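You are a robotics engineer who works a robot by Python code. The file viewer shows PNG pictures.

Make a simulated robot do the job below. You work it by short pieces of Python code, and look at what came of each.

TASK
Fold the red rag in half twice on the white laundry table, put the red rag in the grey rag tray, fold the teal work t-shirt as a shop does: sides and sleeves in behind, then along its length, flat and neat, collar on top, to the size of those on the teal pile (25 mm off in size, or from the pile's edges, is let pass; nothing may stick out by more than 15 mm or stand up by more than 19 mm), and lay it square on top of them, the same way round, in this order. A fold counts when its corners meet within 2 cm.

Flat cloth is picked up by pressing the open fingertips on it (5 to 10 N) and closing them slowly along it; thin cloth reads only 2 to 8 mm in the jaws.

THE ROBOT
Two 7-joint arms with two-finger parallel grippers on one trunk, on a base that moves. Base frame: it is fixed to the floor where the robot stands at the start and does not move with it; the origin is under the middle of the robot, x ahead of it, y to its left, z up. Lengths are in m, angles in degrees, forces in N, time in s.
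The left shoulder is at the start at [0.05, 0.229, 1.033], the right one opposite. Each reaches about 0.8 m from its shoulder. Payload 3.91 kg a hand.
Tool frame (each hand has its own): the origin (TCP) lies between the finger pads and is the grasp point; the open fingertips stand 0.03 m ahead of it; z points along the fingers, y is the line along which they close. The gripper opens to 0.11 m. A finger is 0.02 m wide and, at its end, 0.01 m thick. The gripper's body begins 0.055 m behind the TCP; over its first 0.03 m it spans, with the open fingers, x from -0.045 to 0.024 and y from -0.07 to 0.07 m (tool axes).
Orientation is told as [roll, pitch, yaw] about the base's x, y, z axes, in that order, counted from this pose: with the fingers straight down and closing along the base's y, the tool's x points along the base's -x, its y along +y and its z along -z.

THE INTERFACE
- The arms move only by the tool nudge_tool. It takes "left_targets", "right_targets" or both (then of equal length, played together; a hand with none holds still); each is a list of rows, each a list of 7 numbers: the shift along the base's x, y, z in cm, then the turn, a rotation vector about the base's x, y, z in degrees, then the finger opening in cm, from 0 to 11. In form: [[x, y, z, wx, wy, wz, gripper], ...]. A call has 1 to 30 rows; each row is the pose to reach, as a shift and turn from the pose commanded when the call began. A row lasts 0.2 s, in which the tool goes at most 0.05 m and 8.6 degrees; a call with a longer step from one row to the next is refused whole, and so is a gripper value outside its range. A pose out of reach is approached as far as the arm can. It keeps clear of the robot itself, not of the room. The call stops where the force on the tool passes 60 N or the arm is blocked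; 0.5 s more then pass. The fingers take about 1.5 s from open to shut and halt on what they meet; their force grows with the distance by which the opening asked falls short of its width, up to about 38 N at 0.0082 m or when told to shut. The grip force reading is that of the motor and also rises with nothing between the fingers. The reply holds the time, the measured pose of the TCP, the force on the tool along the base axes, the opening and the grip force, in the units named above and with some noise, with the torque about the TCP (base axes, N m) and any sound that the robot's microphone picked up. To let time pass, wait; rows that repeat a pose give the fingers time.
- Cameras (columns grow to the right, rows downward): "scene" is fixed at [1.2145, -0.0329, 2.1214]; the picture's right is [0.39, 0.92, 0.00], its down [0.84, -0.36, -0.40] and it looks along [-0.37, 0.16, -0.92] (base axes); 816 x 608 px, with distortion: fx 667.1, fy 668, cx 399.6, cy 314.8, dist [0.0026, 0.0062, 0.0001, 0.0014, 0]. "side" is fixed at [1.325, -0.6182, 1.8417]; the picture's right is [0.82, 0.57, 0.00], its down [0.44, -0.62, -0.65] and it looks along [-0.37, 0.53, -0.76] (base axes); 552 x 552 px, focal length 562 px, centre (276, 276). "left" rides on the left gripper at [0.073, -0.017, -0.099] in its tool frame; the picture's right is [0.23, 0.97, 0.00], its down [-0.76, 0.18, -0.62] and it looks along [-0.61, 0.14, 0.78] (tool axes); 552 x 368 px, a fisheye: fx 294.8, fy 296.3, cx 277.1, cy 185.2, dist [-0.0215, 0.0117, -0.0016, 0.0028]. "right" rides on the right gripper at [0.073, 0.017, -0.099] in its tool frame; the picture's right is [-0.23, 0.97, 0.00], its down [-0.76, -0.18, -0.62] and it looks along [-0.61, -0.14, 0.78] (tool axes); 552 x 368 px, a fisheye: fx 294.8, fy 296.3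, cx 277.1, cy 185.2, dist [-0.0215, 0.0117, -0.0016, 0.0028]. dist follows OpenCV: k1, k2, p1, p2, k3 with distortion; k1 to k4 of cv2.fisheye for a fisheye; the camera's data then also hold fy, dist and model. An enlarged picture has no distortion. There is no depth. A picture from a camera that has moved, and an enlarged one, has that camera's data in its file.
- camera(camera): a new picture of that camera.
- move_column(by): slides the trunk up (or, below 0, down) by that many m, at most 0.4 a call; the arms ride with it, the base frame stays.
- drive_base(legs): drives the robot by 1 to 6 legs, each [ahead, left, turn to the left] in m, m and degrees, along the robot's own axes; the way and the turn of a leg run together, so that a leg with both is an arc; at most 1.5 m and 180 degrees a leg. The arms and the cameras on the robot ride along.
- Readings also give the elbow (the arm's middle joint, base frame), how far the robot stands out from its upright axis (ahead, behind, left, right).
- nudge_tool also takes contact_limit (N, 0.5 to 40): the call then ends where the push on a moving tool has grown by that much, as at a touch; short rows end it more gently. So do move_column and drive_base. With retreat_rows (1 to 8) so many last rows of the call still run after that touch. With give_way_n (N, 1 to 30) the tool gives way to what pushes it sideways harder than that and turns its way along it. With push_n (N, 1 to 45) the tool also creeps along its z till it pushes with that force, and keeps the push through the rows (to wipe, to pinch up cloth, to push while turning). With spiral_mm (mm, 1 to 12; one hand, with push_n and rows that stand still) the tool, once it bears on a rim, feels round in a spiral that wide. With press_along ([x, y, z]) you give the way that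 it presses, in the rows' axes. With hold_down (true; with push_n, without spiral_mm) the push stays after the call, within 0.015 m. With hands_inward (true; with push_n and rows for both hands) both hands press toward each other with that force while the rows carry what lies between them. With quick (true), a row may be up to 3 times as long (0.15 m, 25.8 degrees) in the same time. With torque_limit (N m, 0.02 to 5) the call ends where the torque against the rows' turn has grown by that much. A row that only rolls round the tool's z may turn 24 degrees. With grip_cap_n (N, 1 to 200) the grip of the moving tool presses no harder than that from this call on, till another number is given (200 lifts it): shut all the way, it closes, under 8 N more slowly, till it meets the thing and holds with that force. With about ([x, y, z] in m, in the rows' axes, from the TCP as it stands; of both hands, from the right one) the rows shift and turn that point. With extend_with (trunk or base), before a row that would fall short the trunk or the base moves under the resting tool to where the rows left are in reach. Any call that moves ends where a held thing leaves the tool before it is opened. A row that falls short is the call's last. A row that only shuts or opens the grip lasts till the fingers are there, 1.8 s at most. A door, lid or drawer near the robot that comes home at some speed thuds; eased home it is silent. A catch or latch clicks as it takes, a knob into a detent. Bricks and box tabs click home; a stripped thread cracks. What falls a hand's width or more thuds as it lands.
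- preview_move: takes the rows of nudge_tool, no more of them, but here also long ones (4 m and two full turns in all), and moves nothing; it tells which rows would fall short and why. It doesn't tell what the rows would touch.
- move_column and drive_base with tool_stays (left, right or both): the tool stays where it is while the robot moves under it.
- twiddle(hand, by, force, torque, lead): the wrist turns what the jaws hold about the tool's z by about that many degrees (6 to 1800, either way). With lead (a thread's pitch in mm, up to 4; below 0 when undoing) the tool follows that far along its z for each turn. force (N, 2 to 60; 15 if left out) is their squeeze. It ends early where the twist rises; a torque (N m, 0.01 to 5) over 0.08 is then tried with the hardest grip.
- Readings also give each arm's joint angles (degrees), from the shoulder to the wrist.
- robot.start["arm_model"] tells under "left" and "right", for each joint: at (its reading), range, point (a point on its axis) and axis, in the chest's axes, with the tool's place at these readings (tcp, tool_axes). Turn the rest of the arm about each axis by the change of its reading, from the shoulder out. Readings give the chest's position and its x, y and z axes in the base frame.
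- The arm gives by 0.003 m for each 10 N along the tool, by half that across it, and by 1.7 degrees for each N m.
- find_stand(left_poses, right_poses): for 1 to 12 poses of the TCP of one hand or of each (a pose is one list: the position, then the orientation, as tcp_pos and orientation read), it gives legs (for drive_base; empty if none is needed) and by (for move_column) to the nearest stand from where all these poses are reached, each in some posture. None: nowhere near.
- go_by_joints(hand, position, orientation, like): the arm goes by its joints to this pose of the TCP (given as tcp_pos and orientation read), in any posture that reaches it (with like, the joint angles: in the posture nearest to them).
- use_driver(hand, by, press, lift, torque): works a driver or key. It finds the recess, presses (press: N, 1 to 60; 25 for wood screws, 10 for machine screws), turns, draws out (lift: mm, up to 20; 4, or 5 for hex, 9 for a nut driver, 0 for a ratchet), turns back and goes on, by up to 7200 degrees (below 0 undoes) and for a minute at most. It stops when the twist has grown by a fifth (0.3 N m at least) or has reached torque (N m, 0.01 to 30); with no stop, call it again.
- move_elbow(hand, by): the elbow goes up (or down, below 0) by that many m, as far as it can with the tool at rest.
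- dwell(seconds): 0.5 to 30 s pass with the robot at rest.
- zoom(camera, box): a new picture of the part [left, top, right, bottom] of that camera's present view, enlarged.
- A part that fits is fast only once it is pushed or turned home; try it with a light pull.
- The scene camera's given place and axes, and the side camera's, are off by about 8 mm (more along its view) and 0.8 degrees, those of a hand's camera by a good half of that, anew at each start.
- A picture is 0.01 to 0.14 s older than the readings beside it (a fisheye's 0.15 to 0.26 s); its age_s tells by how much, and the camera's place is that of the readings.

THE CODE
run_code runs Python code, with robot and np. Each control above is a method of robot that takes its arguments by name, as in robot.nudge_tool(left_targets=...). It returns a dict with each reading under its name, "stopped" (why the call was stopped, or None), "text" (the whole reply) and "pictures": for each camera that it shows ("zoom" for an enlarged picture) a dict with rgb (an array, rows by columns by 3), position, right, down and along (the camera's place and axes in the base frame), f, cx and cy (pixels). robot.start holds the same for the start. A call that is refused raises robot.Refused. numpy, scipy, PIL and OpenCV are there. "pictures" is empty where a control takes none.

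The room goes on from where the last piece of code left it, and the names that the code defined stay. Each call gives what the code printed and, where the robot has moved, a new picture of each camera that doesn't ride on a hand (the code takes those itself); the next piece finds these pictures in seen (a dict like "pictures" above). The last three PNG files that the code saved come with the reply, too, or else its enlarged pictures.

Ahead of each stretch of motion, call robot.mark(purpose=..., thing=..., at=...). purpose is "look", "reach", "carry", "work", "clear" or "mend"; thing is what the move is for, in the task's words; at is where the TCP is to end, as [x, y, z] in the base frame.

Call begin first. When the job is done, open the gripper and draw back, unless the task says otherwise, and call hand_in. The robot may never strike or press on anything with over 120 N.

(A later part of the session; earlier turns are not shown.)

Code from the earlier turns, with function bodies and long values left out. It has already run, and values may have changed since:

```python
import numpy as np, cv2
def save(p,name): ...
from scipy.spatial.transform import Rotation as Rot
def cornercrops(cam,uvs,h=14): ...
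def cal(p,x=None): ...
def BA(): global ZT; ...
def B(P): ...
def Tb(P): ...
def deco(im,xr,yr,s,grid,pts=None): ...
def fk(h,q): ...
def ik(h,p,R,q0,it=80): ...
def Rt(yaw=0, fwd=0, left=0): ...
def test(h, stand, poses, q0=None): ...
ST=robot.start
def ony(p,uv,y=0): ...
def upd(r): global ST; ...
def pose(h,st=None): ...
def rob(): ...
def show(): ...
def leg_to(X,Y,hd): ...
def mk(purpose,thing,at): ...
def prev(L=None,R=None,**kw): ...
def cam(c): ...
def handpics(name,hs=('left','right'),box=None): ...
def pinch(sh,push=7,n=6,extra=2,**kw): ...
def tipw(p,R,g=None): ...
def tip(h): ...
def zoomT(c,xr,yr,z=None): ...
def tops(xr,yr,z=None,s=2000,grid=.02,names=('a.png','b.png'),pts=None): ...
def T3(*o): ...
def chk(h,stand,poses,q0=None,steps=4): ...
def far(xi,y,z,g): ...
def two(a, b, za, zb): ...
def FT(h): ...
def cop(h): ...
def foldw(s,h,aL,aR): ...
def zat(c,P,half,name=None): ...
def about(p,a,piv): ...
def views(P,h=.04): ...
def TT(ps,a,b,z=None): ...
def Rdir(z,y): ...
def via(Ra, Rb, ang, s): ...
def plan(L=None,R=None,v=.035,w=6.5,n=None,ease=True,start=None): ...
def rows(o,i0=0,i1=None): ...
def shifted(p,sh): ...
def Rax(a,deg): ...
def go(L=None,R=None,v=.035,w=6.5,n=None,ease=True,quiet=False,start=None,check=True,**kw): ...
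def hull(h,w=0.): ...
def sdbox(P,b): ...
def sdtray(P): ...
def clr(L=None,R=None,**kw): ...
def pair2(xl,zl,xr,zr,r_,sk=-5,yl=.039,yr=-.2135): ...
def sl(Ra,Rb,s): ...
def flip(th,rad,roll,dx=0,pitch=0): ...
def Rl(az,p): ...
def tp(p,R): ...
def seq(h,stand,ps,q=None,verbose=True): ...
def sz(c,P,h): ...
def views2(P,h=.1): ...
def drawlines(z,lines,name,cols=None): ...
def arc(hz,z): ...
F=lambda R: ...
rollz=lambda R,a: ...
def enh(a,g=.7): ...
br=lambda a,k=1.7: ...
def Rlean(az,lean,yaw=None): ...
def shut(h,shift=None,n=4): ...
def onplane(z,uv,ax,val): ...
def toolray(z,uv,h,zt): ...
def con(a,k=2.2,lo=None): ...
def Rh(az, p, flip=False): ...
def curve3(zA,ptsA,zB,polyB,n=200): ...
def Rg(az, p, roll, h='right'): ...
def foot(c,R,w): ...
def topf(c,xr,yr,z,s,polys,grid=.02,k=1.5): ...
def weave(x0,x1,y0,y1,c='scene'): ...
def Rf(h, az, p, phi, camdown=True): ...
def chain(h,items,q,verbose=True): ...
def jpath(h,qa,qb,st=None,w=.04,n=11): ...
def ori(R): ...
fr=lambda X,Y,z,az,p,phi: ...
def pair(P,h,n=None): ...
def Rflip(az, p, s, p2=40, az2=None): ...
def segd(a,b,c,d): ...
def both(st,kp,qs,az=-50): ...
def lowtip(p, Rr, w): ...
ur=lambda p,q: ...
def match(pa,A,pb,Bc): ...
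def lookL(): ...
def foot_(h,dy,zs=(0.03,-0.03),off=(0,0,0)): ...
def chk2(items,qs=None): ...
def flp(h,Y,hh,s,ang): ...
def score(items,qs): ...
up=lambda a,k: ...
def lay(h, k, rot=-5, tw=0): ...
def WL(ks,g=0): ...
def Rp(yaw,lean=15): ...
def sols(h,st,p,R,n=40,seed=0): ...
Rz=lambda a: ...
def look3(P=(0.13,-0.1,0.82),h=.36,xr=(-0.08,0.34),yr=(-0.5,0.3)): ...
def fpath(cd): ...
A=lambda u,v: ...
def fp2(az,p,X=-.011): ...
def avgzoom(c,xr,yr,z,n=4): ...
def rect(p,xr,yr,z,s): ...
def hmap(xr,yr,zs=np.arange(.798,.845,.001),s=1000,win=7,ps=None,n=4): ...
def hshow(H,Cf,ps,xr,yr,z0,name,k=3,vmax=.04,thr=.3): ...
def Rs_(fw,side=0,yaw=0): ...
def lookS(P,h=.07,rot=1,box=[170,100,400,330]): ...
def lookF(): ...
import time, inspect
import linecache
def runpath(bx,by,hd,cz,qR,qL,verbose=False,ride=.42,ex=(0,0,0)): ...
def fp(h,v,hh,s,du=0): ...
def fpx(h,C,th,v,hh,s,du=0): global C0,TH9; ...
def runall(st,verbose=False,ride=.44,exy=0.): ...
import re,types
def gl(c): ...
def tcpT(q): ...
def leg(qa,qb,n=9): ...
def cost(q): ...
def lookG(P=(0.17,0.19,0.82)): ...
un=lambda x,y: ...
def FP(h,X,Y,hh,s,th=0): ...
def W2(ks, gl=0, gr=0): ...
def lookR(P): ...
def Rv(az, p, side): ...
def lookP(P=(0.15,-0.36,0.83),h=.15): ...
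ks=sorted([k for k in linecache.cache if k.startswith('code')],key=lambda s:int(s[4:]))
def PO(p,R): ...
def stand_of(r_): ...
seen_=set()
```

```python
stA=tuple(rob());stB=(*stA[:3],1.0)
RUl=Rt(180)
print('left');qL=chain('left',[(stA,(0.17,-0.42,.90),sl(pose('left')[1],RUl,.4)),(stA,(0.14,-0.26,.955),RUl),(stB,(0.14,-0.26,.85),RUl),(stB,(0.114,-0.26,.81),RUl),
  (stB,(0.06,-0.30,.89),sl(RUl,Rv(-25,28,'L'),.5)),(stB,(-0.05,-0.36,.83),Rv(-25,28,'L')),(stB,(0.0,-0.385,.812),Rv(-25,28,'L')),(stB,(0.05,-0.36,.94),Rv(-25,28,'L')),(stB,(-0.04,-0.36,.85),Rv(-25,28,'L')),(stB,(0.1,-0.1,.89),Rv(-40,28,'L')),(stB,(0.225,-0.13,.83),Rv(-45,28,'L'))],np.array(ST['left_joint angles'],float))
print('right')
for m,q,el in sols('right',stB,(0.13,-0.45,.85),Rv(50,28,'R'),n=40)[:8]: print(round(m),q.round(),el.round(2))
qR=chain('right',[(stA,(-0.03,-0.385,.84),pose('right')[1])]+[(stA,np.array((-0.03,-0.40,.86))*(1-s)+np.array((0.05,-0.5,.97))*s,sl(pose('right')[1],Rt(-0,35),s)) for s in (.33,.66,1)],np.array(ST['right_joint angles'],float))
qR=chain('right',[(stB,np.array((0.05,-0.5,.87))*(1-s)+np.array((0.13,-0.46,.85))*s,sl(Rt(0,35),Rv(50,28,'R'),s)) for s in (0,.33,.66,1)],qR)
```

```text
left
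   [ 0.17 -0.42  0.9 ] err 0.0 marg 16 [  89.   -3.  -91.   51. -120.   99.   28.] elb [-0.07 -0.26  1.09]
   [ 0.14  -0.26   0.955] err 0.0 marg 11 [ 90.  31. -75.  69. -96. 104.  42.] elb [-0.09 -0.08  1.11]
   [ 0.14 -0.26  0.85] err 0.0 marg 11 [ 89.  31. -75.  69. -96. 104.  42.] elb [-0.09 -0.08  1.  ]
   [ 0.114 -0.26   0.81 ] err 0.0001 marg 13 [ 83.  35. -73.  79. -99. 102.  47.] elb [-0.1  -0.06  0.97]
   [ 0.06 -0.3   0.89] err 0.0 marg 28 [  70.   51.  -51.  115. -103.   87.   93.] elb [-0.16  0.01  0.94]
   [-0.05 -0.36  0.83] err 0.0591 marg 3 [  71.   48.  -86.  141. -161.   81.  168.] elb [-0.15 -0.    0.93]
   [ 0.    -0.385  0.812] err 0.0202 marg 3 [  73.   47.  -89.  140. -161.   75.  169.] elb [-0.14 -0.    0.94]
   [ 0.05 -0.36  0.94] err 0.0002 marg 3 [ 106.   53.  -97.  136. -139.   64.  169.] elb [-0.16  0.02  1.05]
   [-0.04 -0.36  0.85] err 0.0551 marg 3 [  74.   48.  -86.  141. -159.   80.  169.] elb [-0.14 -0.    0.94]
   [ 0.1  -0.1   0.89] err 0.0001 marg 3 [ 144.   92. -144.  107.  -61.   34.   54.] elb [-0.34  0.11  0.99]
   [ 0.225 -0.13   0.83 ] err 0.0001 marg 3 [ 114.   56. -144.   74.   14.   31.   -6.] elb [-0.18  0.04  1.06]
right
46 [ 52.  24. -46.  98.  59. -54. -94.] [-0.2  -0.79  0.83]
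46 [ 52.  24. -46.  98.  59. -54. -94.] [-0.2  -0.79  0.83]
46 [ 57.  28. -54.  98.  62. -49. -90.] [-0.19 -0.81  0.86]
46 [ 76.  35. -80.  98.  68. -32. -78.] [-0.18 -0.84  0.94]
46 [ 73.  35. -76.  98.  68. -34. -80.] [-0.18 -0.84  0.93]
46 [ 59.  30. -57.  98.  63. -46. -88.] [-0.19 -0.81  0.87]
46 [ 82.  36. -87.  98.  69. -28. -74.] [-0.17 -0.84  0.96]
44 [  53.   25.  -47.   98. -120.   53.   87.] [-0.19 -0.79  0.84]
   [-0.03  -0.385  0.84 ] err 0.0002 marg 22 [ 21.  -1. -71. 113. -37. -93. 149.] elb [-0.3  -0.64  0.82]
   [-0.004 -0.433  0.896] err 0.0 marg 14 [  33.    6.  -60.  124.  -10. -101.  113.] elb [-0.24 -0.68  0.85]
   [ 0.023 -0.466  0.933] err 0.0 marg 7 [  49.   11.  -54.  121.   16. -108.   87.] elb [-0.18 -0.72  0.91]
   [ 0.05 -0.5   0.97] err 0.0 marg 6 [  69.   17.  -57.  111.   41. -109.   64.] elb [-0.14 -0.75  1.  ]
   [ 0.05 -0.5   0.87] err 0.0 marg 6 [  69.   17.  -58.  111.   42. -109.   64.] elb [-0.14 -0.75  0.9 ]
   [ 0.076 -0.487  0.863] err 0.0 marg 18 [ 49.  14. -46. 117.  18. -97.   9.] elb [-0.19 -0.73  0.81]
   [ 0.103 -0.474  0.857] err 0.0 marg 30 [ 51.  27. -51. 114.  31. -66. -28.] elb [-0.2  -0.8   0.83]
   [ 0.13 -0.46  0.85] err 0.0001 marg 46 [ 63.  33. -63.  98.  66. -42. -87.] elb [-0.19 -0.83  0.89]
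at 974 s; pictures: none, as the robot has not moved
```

```python
stC=(-0.46,-0.265,0,1.0)
def ride(p,R,sa,sb):
    Ra,Rb=Rz(sa[2]),Rz(sb[2]);return Rb@Ra.T@(np.array(p)-[sa[0],sa[1],sa[3]])+[sb[0],sb[1],sb[3]],Rb@Ra.T@R
RUl=Rt(165)
pLa,RLa=ride((0.14,-0.265,.86),RUl,stC,stA);print(pLa)
qL=chain('left',[(stA,(0.16,-0.46,.90),sl(pose('left')[1],RLa,.4)),(stA,pLa,RLa),(stC,(0.114,-0.265,.81),RUl)],np.array(ST['left_joint angles'],float))
for sd,az in (('R',0),('R',-15),('L',-15),('L',-30)):
    print(sd,az);Rn=Rv(az,28,sd)
    q=chain('left',[(stC,(0.06,-0.30,.89),sl(RUl,Rn,.5)),(stC,(-0.06,-0.37,.83),Rn),(stC,(0.0,-0.385,.812),Rn),(stC,(0.05,-0.36,.94),Rn),(stC,(-0.05,-0.37,.85),Rn),(stC,(0.05,-0.2,.92),sl(Rn,Rv(-45,28,'L'),.5) if sd=='L' else Rt(180,35)),(stC,(0.2,-0.07,.85),Rv(-45,28,'L'))],qL)
qR0=chain('right',[(stA,(-0.03,-0.385,.84),pose('right')[1]),(stA,(-0.04,-0.42,.92),pose('right')[1])],np.array(ST['right_joint angles'],float))
e,m,qRt,el=chk('right',stC,[tp((0.115,-0.485,.87),Rv(52,28,'R'))],q0=[60,30,-57,98,-115,47,92],steps=5);print(e,m,qRt.round(),el)
jpath('right',qR0,qRt,st=stA)
```

```text
[ 0.1493 -0.4744  0.9618]
   [ 0.16 -0.46  0.9 ] err 0.0 marg 14 [  88.   -9.  -90.   47. -121.   98.   22.] elb [-0.08 -0.29  1.09]
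   [ 0.149 -0.474  0.962] err 0.0001 marg 14 [  94.   -9.  -73.   29. -103.  101.   22.] elb [-0.08 -0.29  1.13]
   [ 0.114 -0.265  0.81 ] err 0.0002 marg 15 [  86.   -1.  -73.   48. -105.  100.   32.] elb [-0.1  -0.06  0.98]
R 0
   [ 0.06 -0.3   0.89] err 0.0 marg 12 [  97.    2.  -85.   85. -116.  103.   29.] elb [-0.1  -0.05  1.04]
   [-0.06 -0.37  0.83] err 0.0001 marg 9 [ 101.  -14. -108.  112. -137.  105.   38.] elb [-0.12 -0.13  1.05]
   [ 0.    -0.385  0.812] err 0.0003 marg 12 [  95.  -11. -109.  101. -145.   98.   28.] elb [-0.11 -0.12  1.02]
   [ 0.05 -0.36  0.94] err 0.0 marg 21 [ 107.   -2.  -96.  100. -135.   94.   13.] elb [-0.11 -0.06  1.09]
   [-0.05 -0.37  0.85] err 0.0 marg 11 [ 104.  -12. -106.  112. -135.  104.   35.] elb [-0.12 -0.12  1.06]
   [ 0.05 -0.2   0.92] err 0.0 marg 15 [  91.   26.  -73.  109. -118.  100.   76.] elb [-0.12  0.08  1.01]
   [ 0.2  -0.07  0.85] err 0.0002 marg 62 [ 53.  42. -38.  82. -96.  51.  62.] elb [-0.21  0.16  0.87]
R -15
   [ 0.06 -0.3   0.89] err 0.0 marg 15 [  94.    6.  -82.   91. -119.  100.   24.] elb [-0.1  -0.03  1.03]
   [-0.06 -0.37  0.83] err 0.0 marg 13 [  97.   -4. -107.  121. -151.   97.   26.] elb [-0.1  -0.07  1.03]
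   [ 0.    -0.385  0.812] err 0.0002 marg 11 [  97.   -3. -111.  110. -153.   86.   23.] elb [-0.1  -0.07  1.03]
   [ 0.05 -0.36  0.94] err 0.0 marg 23 [ 102.    8.  -93.  109. -141.   83.    2.] elb [-0.11 -0.01  1.06]
   [-0.05 -0.37  0.85] err 0.0 marg 15 [  97.   -2. -104.  121. -149.   97.   22.] elb [-0.1  -0.06  1.04]
   [ 0.05 -0.2   0.92] err 0.0 marg 9 [  85.   24.  -65.  109. -123.  106.   73.] elb [-0.12  0.07  0.98]
   [ 0.2  -0.07  0.85] err 0.0001 marg 44 [  43.   24.   -9.   82. -116.   71.   56.] elb [-0.2   0.09  0.81]
L -15
   [ 0.06 -0.3   0.89] err 0.0 marg 24 [  75.   15.  -58.   99. -121.   91.   98.] elb [-0.11  0.03  0.93]
   [-0.06 -0.37  0.83] err 0.0358 marg 3 [  70.    2.  -84.  121. -161.  105.  169.] elb [-0.12 -0.05  0.89]
   [ 0.    -0.385  0.812] err 0.0304 marg 3 [  72.    3.  -86.  109. -161.   93.  169.] elb [-0.11 -0.04  0.9 ]
   [ 0.05 -0.36  0.94] err 0.0001 marg 5 [  85.    7.  -78.  109. -153.   92.  167.] elb [-0.1  -0.02  0.98]
   [-0.05 -0.37  0.85] err 0.0273 marg 3 [  71.    2.  -82.  120. -161.  106.  169.] elb [-0.11 -0.05  0.9 ]
   [ 0.05 -0.2   0.92] err 0.0 marg 5 [ 110.   48. -106.  129. -142.   49.  167.] elb [-0.2   0.18  1.07]
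   [ 0.2  -0.07  0.85] err 0.001 marg 3 [ 117.   41. -144.   82. -150.  -18.  168.] elb [-0.19  0.16  1.09]
L -30
   [ 0.06 -0.3   0.89] err 0.0 marg 25 [  74.   16.  -56.   96. -115.   90.   88.] elb [-0.12  0.03  0.93]
   [-0.06 -0.37  0.83] err 0.017 marg 3 [  74.   12.  -89.  127. -161.   88.  169.] elb [-0.11  0.01  0.91]
   [ 0.    -0.385  0.812] err 0.0135 marg 3 [  76.   12.  -92.  115. -161.   76.  169.] elb [-0.11  0.01  0.93]
   [ 0.05 -0.36  0.94] err 0.0 marg 4 [  98.   17.  -90.  113. -141.   68.  168.] elb [-0.11  0.04  1.04]
   [-0.05 -0.37  0.85] err 0.0084 marg 3 [  75.   12.  -87.  127. -161.   88.  169.] elb [-0.11  0.01  0.92]
   [ 0.05 -0.2   0.92] err 0.0003 marg 4 [ 123.   48. -122.  127. -142.   32.  168.] elb [-0.22  0.18  1.11]
   [ 0.2  -0.07  0.85] err 0.0008 marg 3 [ 117.   41. -144.   82. -151.  -18.  169.] elb [-0.19  0.16  1.09]
   [-0.03  -0.385  0.84 ] err 0.0002 marg 22 [ 21.  -1. -71. 113. -37. -93. 149.] elb [-0.3  -0.64  0.82]
   [-0.04 -0.42  0.92] err 0.0 marg 12 [  22.   -4.  -64.  126.  -36. -103.  134.] elb [-0.29 -0.63  0.82]
5.733871656569306e-05 46.11429748858683 [ 51.  60. -42.  98. -78.  48.  57.] [[-0.2728 -0.7566  0.9068]]
0.0 [-0.04 -0.42  0.92] [ 0.88 -0.03 -0.47] slab 0.11 maxX -0.026
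0.1 [ 0.01  -0.437  0.949] [ 0.97 -0.03 -0.23] slab 0.12 maxX 0.017
0.2 [ 0.048 -0.452  0.983] [1.   0.02 0.  ] slab 0.117 maxX 0.049
0.3 [ 0.074 -0.463  1.014] [0.97 0.11 0.21] slab 0.128 maxX 0.081
0.4 [ 0.09  -0.471  1.038] [0.91 0.25 0.34] slab 0.109 maxX 0.103
0.5 [ 0.1   -0.479  1.049] [0.82 0.42 0.39] slab 0.102 maxX 0.117
0.6 [ 0.106 -0.492  1.046] [0.74 0.58 0.34] slab 0.1 maxX 0.125
0.7 [ 0.112 -0.516  1.032] [0.68 0.7  0.2 ] slab 0.13 maxX 0.131
0.8 [ 0.116 -0.557  1.011] [ 0.65  0.76 -0.  ] slab 0.151 maxX 0.133
0.9 [ 0.115 -0.616  0.988] [ 0.63  0.74 -0.24] slab 0.173 maxX 0.131
1.0 [ 0.104 -0.691  0.972] [ 0.61  0.64 -0.47] slab 0.202 maxX 0.121
at 974 s; pictures: none, as the robot has not moved
```

```python
tr=tip('right');Rr0=pose('right')[1];tl=tip('left');Rl0=pose('left')[1]
R1=[tipw(tr+[0,-.001,-.008],Rr0,0),tipw(tr+[0.003,-.001,-.003],Rr0,.022)]
R2=[tipw(tr+[-.02,-.002,-.003],Rr0,.022),tipw(tr+[-.05,-.005,.0],Rr0,.024),tipw((-0.03,-0.41,.90),Rr0,.04)]
L2=[tipw(tl+[-.008,-.003,.02],sl(Rl0,RLa,.15),.035),tipw((0.165,-0.465,.915),sl(Rl0,RLa,.55),.07),tipw(pLa,RLa,.10)]
prev(L2,R1[1:]+R2[1:])
mk('clear','teal work t-shirt',(-0.05,-0.41,0.92))
r=go(R=R1,n=3,quiet=True)
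r=go(L2,R2,v=.022,w=7)
z1,z2=lookP((0.14,-0.3,0.83),.2)
```

```text
11 rows; every row is in reach
t 978.0 stopped None robot [-0.448 -0.42  -5.25   1.102]
  left [ 0.1489 -0.475   0.992 ] z [-0.    0.01 -1.  ] y [-0.34 -0.94 -0.01] w 0.1003 F [ 0.  -0.2 -0.1] gf 0.1 elb [-0.08 -0.29  1.12] [  93   -8  -69   30 -107  102   22]
  right [-0.0566 -0.4086  0.9131] z [ 0.88 -0.03 -0.47] y [ 0.47 -0.01  0.88] w 0.0403 F [-0.2 -0.9 -0.3] gf 0.0 elb [-0.29 -0.63  0.82] [ 22  -3 -65 121 -36 -99 138]
at 978 s; pictures: scene, side, a.png, b.png
```

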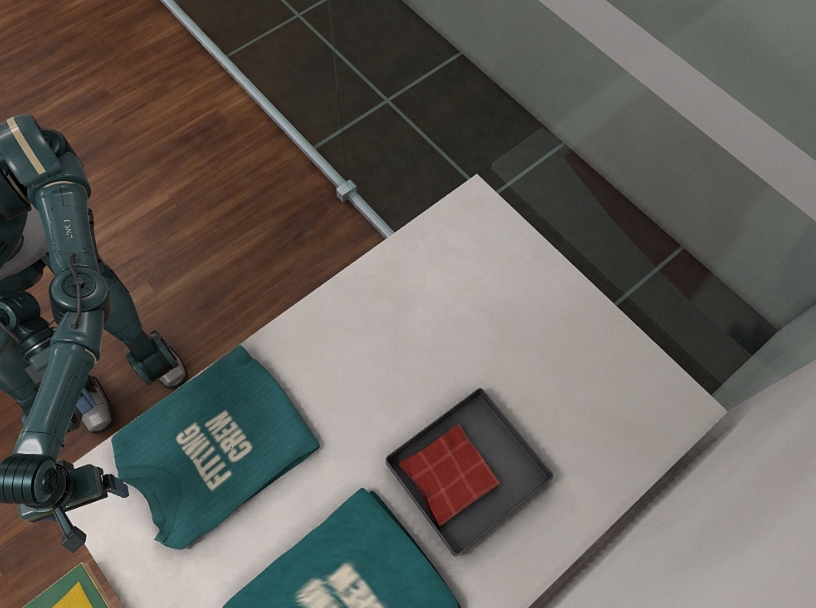

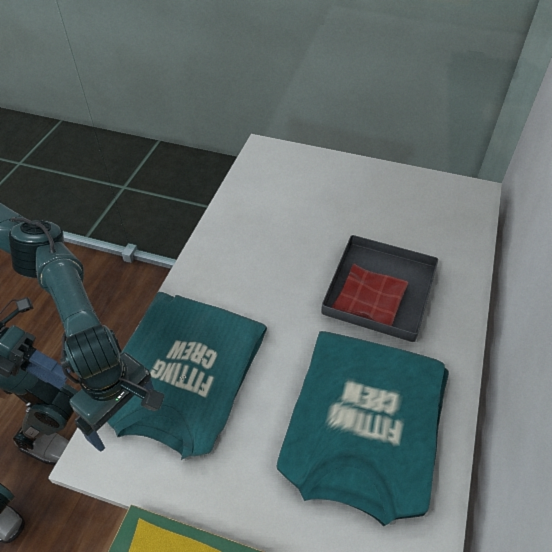

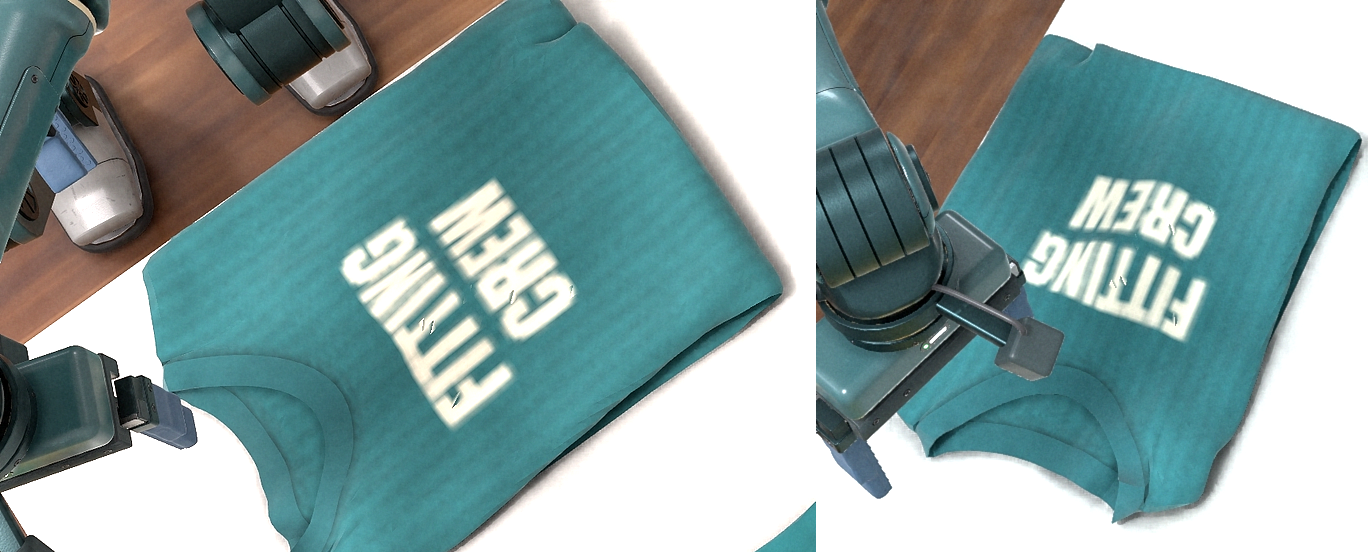

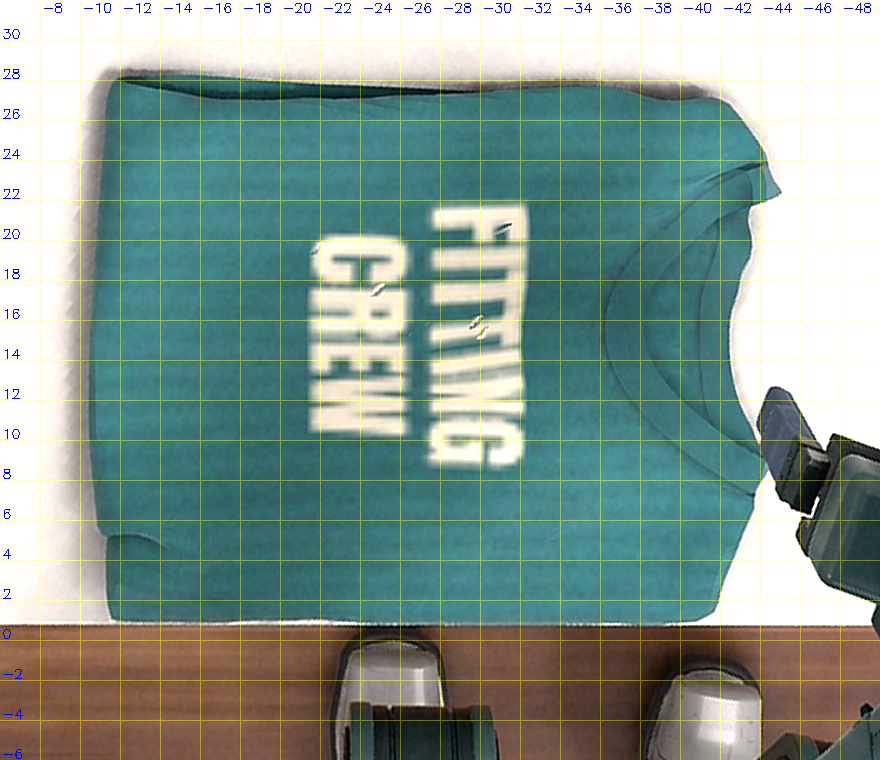

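```python
xr,yr=(-0.02,0.3),(-0.47,-0.07)
H,Cf,ps=hmap(xr,yr,zs=np.arange(.798,.87,.001),win=5)
try: hshow(H,Cf,ps,xr,yr,ZT,'a.png',vmax=.06,k=3)
except Exception as e: print(e)
stA=tuple(rob())
RRe=Rv(52,28,'R');pRa,RRa=ride((0.11,-0.49,.875),RRe,stC,stA);print(pRa)
Rr0=pose('right')[1]
def Rroll(az,p,a): return rollz(Rv(az,p,'L'),-a)
print(Rroll(0,20,90).round(2))
R=[tipw((-0.03,-0.50,.925),Rroll(8,24,55),.05),tipw((0.01,-0.60,.955),Rroll(24,24,120),.06),tipw(pRa,RRa,.07)]
prev(R=R,w=8);clr(R=R)
q=chain('right',[(stA,w[0]+w[1][:,2]*.03,w[1]) for w in R],np.array(ST['right_joint angles'],float))
q=chain('right',[(stC,(0.17,-0.40,.835),RRe),(stC,(0.215,-0.375,.835),Rv(45,28,'R')),((-.15,-.255,0,1.0),(0.52,-0.375,.88),Rv(45,28,'R')),((-.15,-.255,0,1.0),(0.63,-0.385,.85),Rv(45,28,'R'))],q)
```

```text
[ 0.0988 -0.6957  0.9774]
[[-0.34  0.    0.94]
 [ 0.    1.    0.  ]
 [-0.94  0.   -0.34]]
31 rows; every row is in reach
clear {'right': {}}
   [-0.03  -0.5    0.925] err 0.0002 marg 3 [ 38.  28. -67. 141. -11. -93.  96.] elb [-0.25 -0.8   0.88]
   [ 0.01  -0.6    0.955] err 0.0001 marg 6 [ 67.  68. -79. 138.  20. -45.  35.] elb [-0.32 -0.94  1.05]
   [ 0.099 -0.696  0.977] err 0.0 marg 37 [  89.   69.  -93.   99.  127.  -32. -134.] elb [-0.31 -0.94  1.1 ]
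   [ 0.17  -0.4    0.835] err 0.0 marg 42 [  87.   50.  -97.   88.  122.  -23. -128.] elb [-0.2  -0.72  0.99]
   [ 0.215 -0.375  0.835] err 0.0 marg 40 [  93.   40. -107.   80.  116.  -15. -113.] elb [-0.16 -0.68  1.01]
   [ 0.52  -0.375  0.88 ] err 0.0001 marg 40 [  99.   43. -107.   83.  116.  -19. -110.] elb [ 0.14 -0.68  1.03]
   [ 0.63  -0.385  0.85 ] err 0.0 marg 26 [  84.   20.  -85.   33.  131.  -39. -146.] elb [ 0.2  -0.57  0.97]
at 978 s; pictures: scene, side, a.png
```

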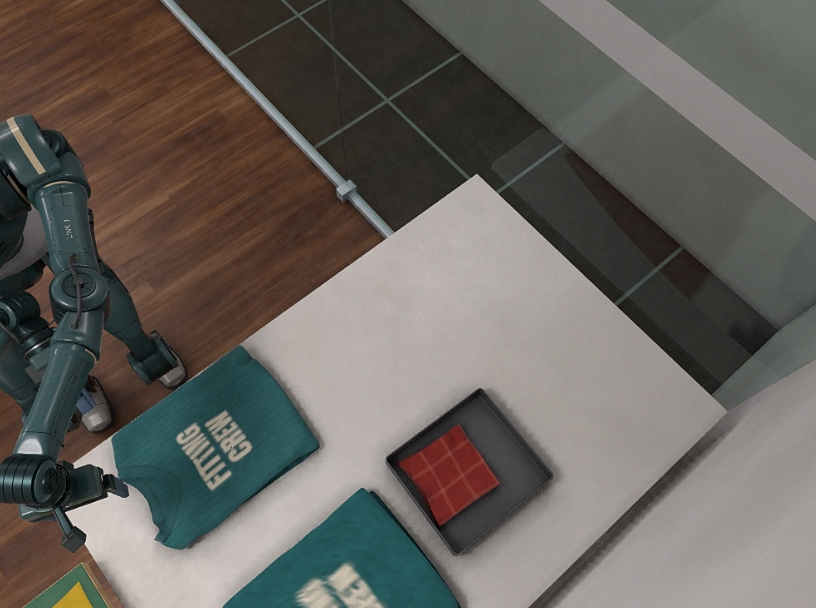

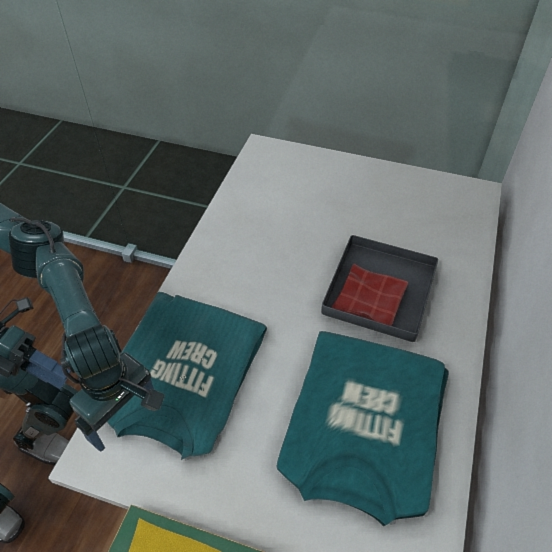

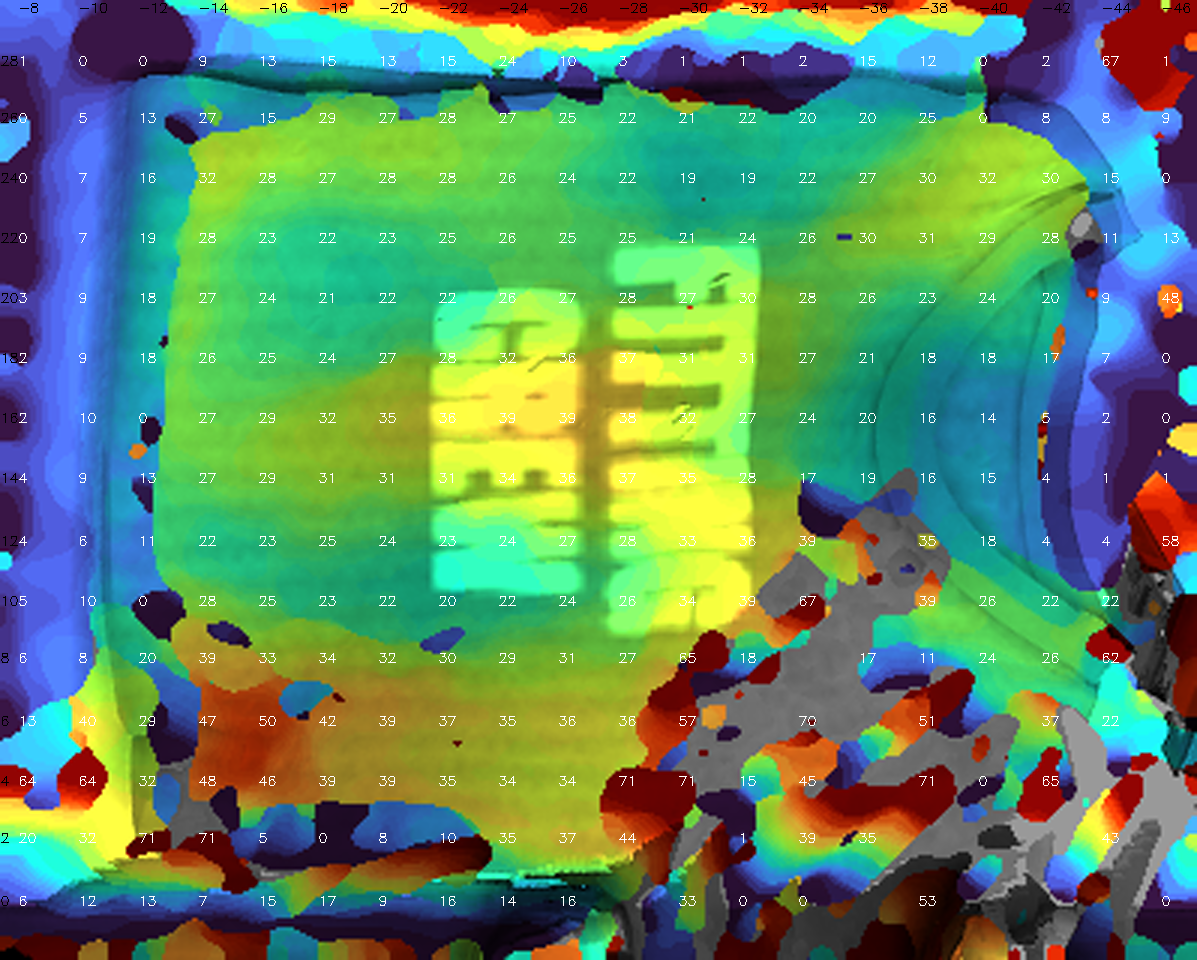

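```python
R=[tipw((-0.005,-0.50,.92),Rroll(10,24,55),.05),tipw((0.04,-0.61,.955),Rroll(26,25,120),.06),tipw(pRa,RRa,.07)]
prev(R=R,w=8)
mk('reach','teal work t-shirt',(0.095,-0.51,0.89))
r=go(R=R,w=8,quiet=True)
upd(robot.drive_base(legs=[leg_to(*stC[:3])]))
upd(robot.move_column(by=-0.1));show()
print(tip('left'),tip('right'))
```

```text
31 rows; every row is in reach
t 989.0 stopped None robot [-0.46  -0.267 -0.05   1.005]
  left [ 0.1413 -0.2629  0.8921] z [-0.    0.01 -1.  ] y [-0.25 -0.97 -0.01] w 0.1003 F [ 0.1 -0.   0.1] gf 0.1 elb [-0.11 -0.1   1.02] [  92   -8  -68   30 -108  103   22]
  right [ 0.0944 -0.5086  0.8931] z [ 0.55  0.69 -0.47] y [-0.29 -0.37 -0.88] w 0.069 F [-0.3 -1.  -0.2] gf 0.0 elb [-0.28 -0.78  0.98] [  80   68  -81   99  121  -34 -130]
[ 0.1413 -0.2627  0.8621] [ 0.1108 -0.4878  0.8791]
at 989 s; pictures: scene, side
```

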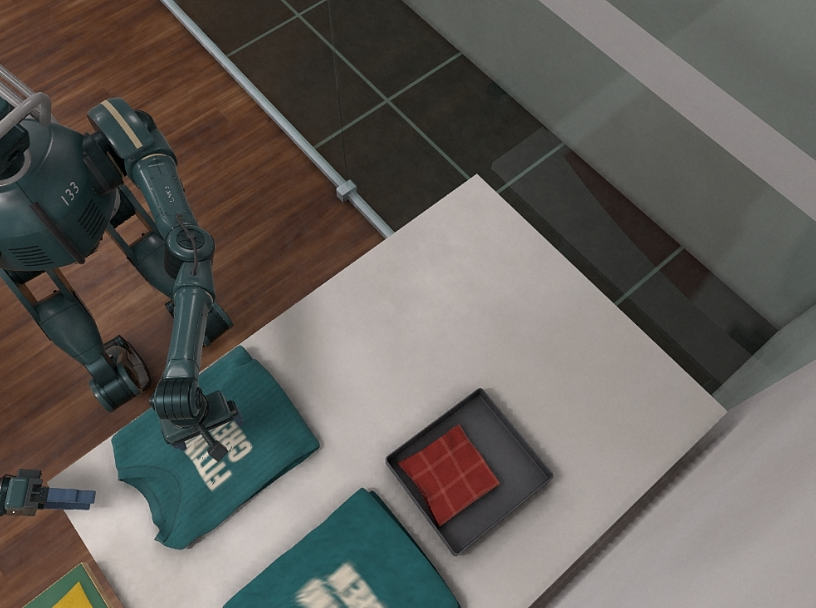

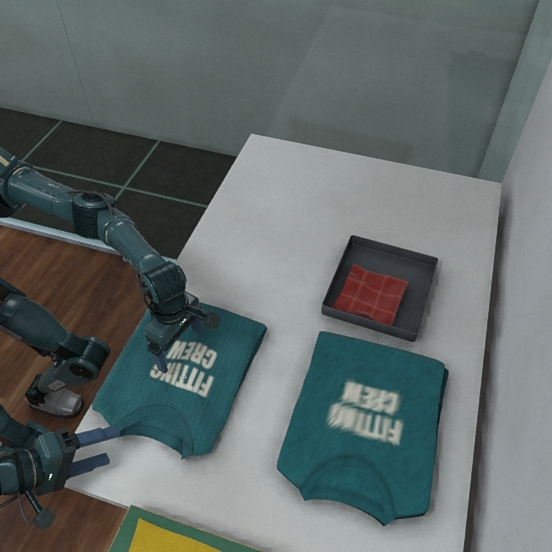

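```python
RUl=Rt(180)
L=[tipw((0.075,-0.222,.862),sl(pose('left')[1],RUl,.85),.108),tipw((0.058,-0.213,.845),RUl,.11),tipw((0.058,-0.213,.816),RUl,.11)]
prev(L)
mk('work','teal work t-shirt',(0.031,-0.213,0.84))
r=go(L,v=.022,quiet=True)
r=go([(None,None,.11)],n=4,push_n=6,press_along=[0,0,-1],hold_down=True)
t=tip('left');print(t)
if ST['left_ft_force'][2]>3:
    r=go([tipw(t+[-.027,0,0],Rz(-1)@RUl,.11)],n=6,push_n=6,press_along=[0,0,-1],hold_down=True)
z1,z2=lookP((0.12,-0.27,0.83),.2)
```

```text
5 rows; every row is in reach
t 991.9 stopped None robot [-0.46  -0.267 -0.05   1.002]
  left [ 0.0574 -0.2137  0.8432] z [ 0.    0.01 -1.  ] y [-0.   -1.   -0.01] w 0.1096 F [ 0.5 -0.5  3.4] gf 0.1 elb [-0.11  0.03  0.99] [ 88  17 -81  78 -94  98  60]
  right [ 0.0944 -0.5085  0.8925] z [ 0.55  0.7  -0.47] y [-0.29 -0.37 -0.88] w 0.069 F [-0.2 -0.9 -0.5] gf 0.0 elb [-0.28 -0.78  0.98] [  81   68  -83   99  122  -34 -130]
[ 0.0574 -0.2135  0.8132]
t 993.4 stopped None robot [-0.46  -0.267 -0.05   1.002]
  left [ 0.0313 -0.213   0.8415] z [ 0.  0. -1.] y [-0.02 -1.   -0.  ] w 0.1096 F [ 2.1 -0.   5.8] gf 0.1 elb [-0.11  0.05  0.99] [ 87  20 -80  86 -94  98  64]
  right [ 0.0944 -0.5085  0.8925] z [ 0.55  0.7  -0.47] y [-0.29 -0.37 -0.88] w 0.069 F [-0.  -0.8 -0.3] gf 0.0 elb [-0.28 -0.78  0.98] [  81   68  -83   99  122  -34 -130]
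at 994 s; pictures: scene, side, a.png, b.png
```

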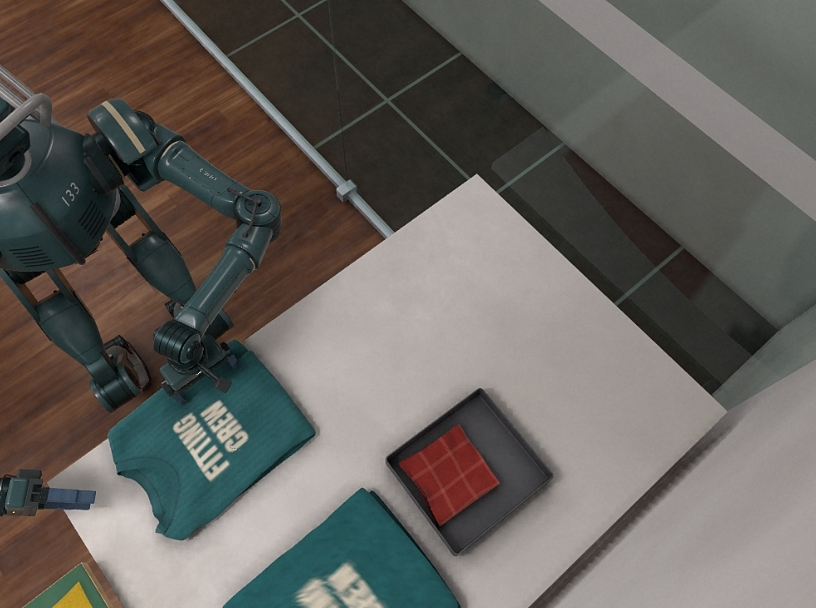

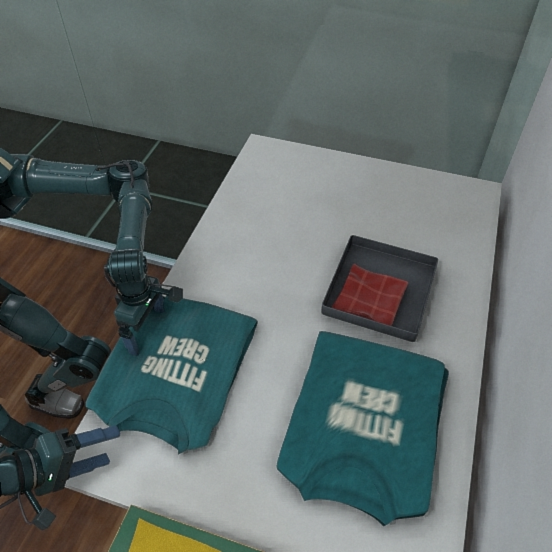

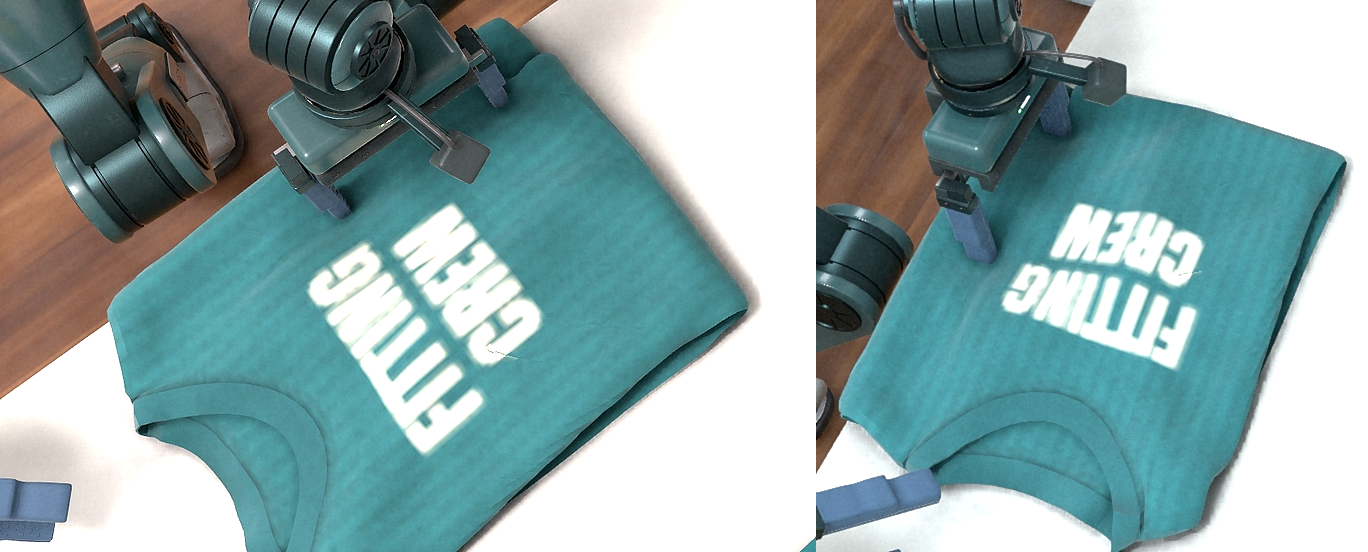

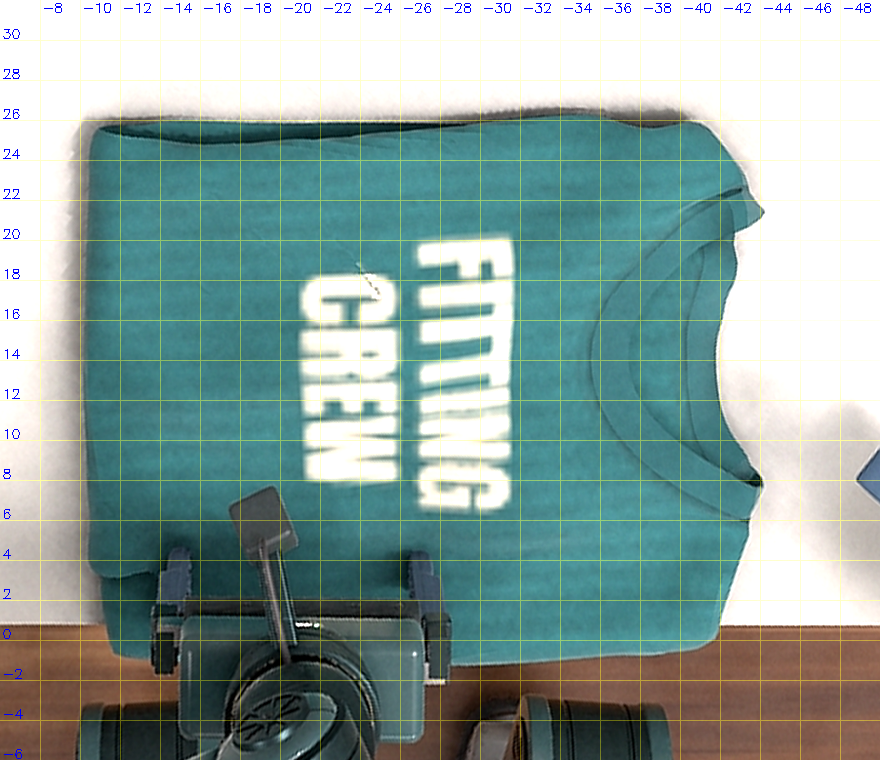

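```python
t=tip('left');Rl0=pose('left')[1];pv=np.array([.031,-.155,t[2]])
r=go([tipw(pv+Rz(a)@(t-pv),Rz(a)@Rl0,.11) for a in (-3,-6.5)],n=5,push_n=6,press_along=[0,0,-1],hold_down=True)
z1,z2=lookP((0.12,-0.27,0.83),.2)
zr=sz('right',(0.0,-0.39,0.81),.06);cr=cam('right');save(np.hstack([br(np.rot90(cr['rgb'],-1),2)]),'c.png')
```

```text
t 994.9 stopped None robot [-0.46  -0.267 -0.05   1.002]
  left [ 0.0247 -0.2125  0.8414] z [-0.  0. -1.] y [-0.12 -0.99 -0.  ] w 0.1096 F [ 1.6 -0.5  5.4] gf 0.1 elb [-0.11  0.05  0.99] [ 87  21 -80  87 -93  98  60]
  right [ 0.0944 -0.5085  0.8925] z [ 0.55  0.7  -0.47] y [-0.29 -0.37 -0.88] w 0.069 F [-0.1 -0.9 -0.4] gf 0.1 elb [-0.28 -0.78  0.98] [  81   68  -83   99  122  -34 -130]
at 995 s; pictures: scene, side, a.png, b.png, c.png
```

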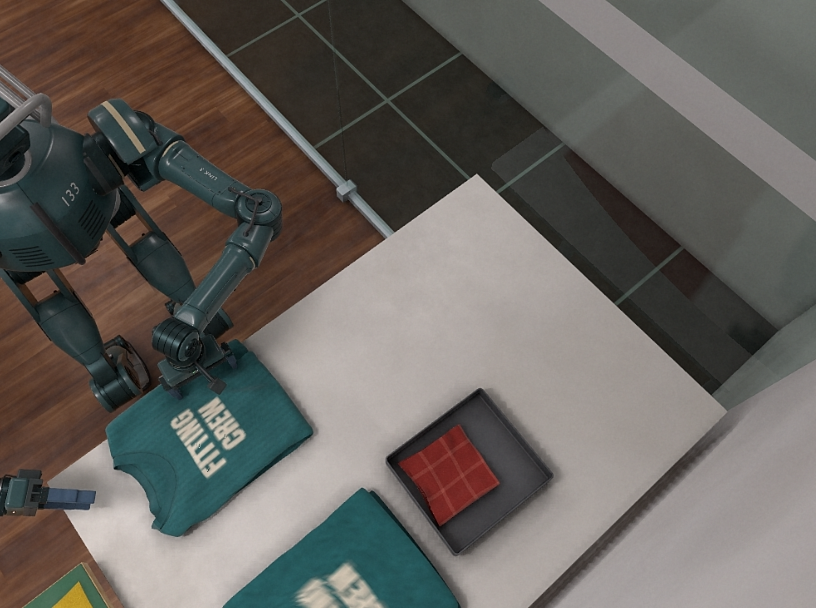

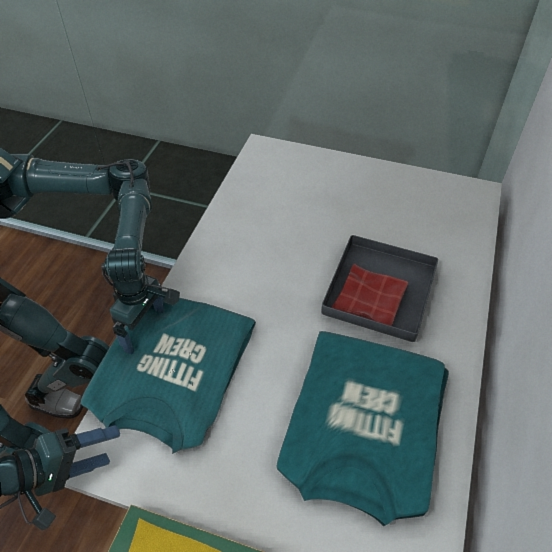

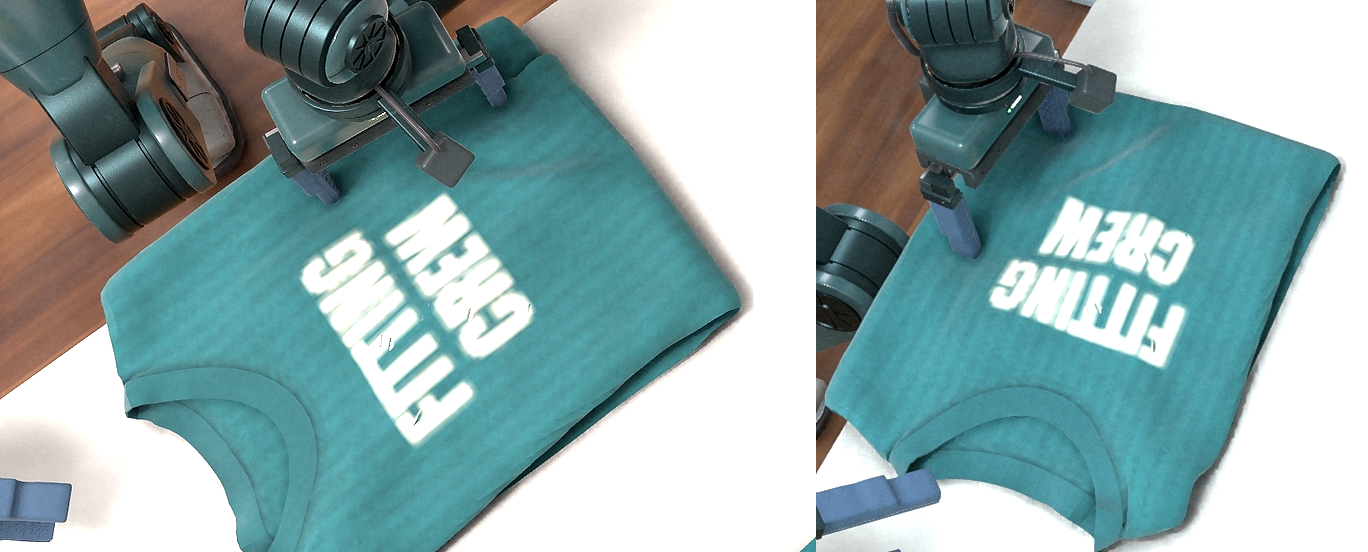

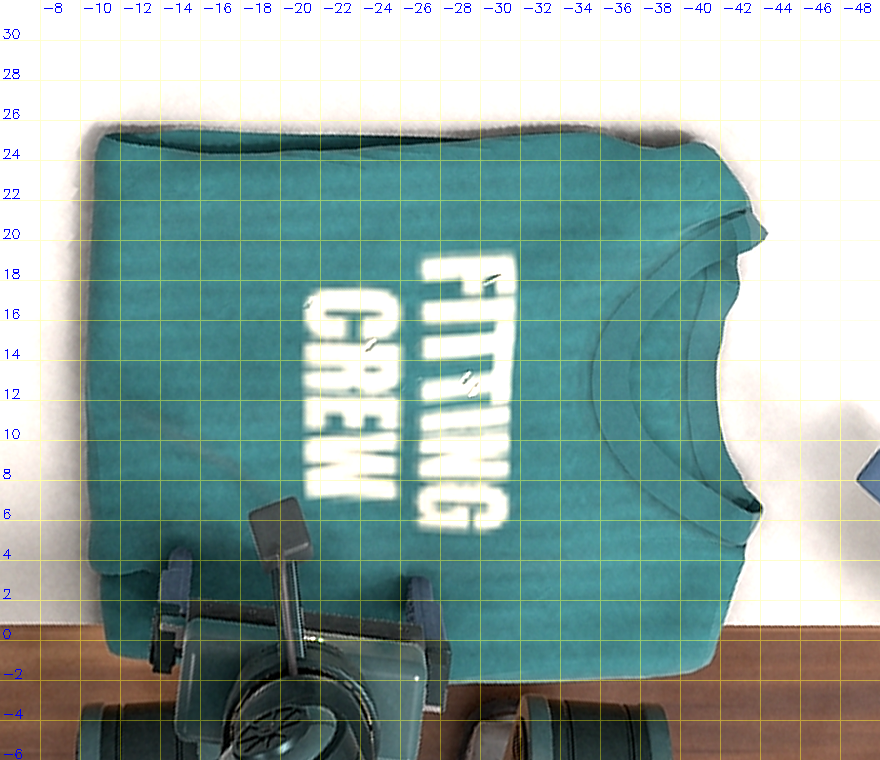

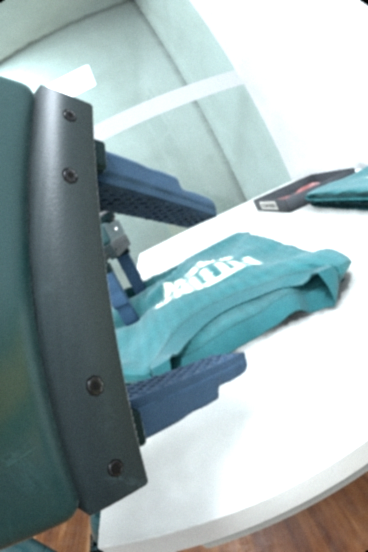

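```python
t=tip('left');Rl0=pose('left')[1]
RN=Rv(-10,28,'R');dn=np.array([np.cos(np.radians(-10)),np.sin(np.radians(-10)),0]);TN=np.array([0.004,-0.367,0.816])
L=[tipw(t+[0,0,.05],Rl0,.108),tipw((0.0,-0.27,.895),sl(Rl0,RN,.4),.09),tipw((-0.055,-0.335,.865),sl(Rl0,RN,.85),.075),tipw(TN-dn*.065+[0,0,.002],RN,.07)]
prev(L,w=7.5);clr(L)
q=chain('left',[(tuple(rob()),w[0]+w[1][:,2]*.03,w[1]) for w in L],np.array(ST['left_joint angles'],float))
```

```text
21 rows; every row is in reach
clear {'left': {'fing-slab': 0.013}}
   [ 0.025 -0.212  0.861] err 0.0001 marg 14 [ 93.  20. -80.  85. -88. 101.  59.] elb [-0.11  0.05  1.02]
   [ 0.    -0.27   0.895] err 0.0 marg 13 [ 103.   10.  -87.  100. -102.  102.   47.] elb [-0.11 -0.    1.07]
   [-0.055 -0.335  0.865] err 0.0 marg 15 [ 106.   -2. -101.  120. -129.  100.   39.] elb [-0.11 -0.07  1.08]
   [-0.06  -0.356  0.818] err 0.0003 marg 16 [ 103.   -7. -113.  121. -145.   97.   37.] elb [-0.11 -0.1   1.06]
at 995 s; pictures: scene, side
```

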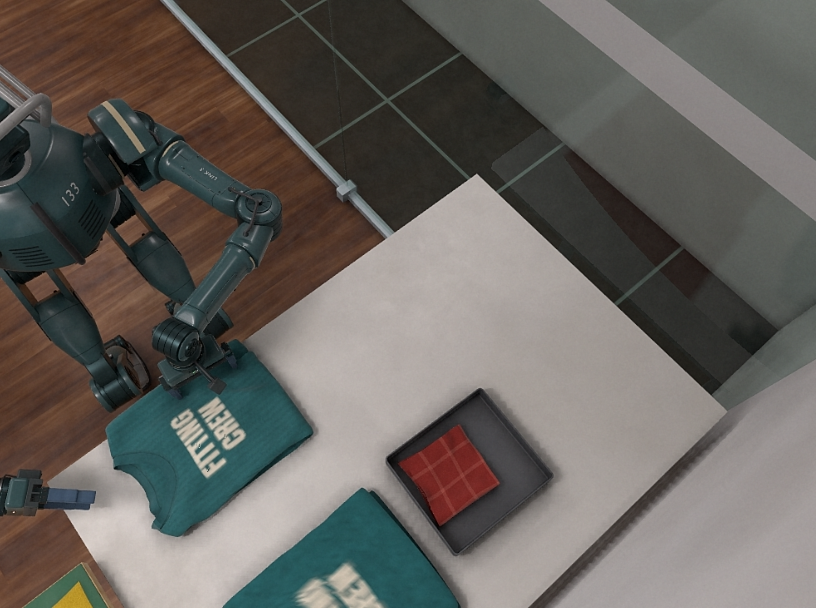

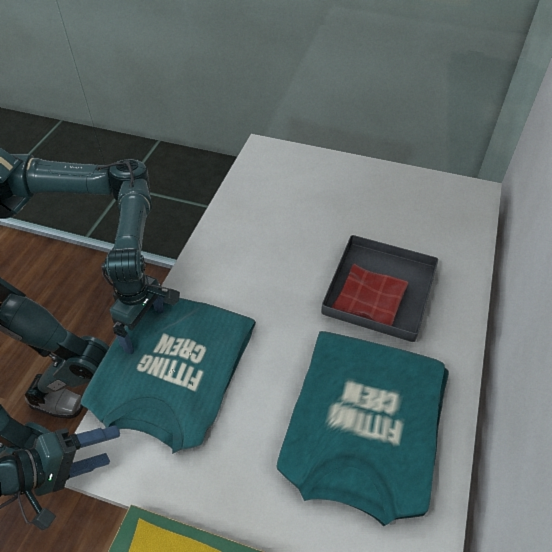

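```python
mk('reach','teal work t-shirt',(-0.02,-0.363,0.83))
r=go(L,v=.028,w=7.5)
z1=sz('side',(-0.01,-0.37,0.815),.07);z2=sz('scene',(-0.01,-0.37,0.815),.07)
save(np.hstack([br(z2['rgb'][:552],1.8),br(z1['rgb'],1.8)]),'b.png')
cl=cam('left');save(up(br(np.rot90(cl['rgb'],-1),1.8),1.5),'c.png')
xr,yr=(-0.04,0.28),(-0.47,-0.07)
H,Cf,ps=hmap(xr,yr,zs=np.arange(.795,.87,.001),win=5)
try: hshow(H,Cf,ps,xr,yr,ZT,'a.png',vmax=.06,k=3)
except Exception as e: print(e)
```

```text
t 999.6 stopped None robot [-0.46  -0.267 -0.05   1.003]
  left [-0.0875 -0.3514  0.8293] z [ 0.87 -0.15 -0.48] y [-0.47  0.09 -0.88] w 0.0716 F [-0.1 -0.1  0.2] gf 0.1 elb [-0.12 -0.11  1.08] [ 107  -10 -116  121 -141   94   41]
  right [ 0.0946 -0.5085  0.8924] z [ 0.55  0.7  -0.47] y [-0.29 -0.37 -0.88] w 0.069 F [-0.4 -1.1 -0.5] gf 0.1 elb [-0.28 -0.78  0.98] [  81   68  -83   99  122  -34 -130]
at 1000 s; pictures: scene, side, b.png, c.png, a.png
```

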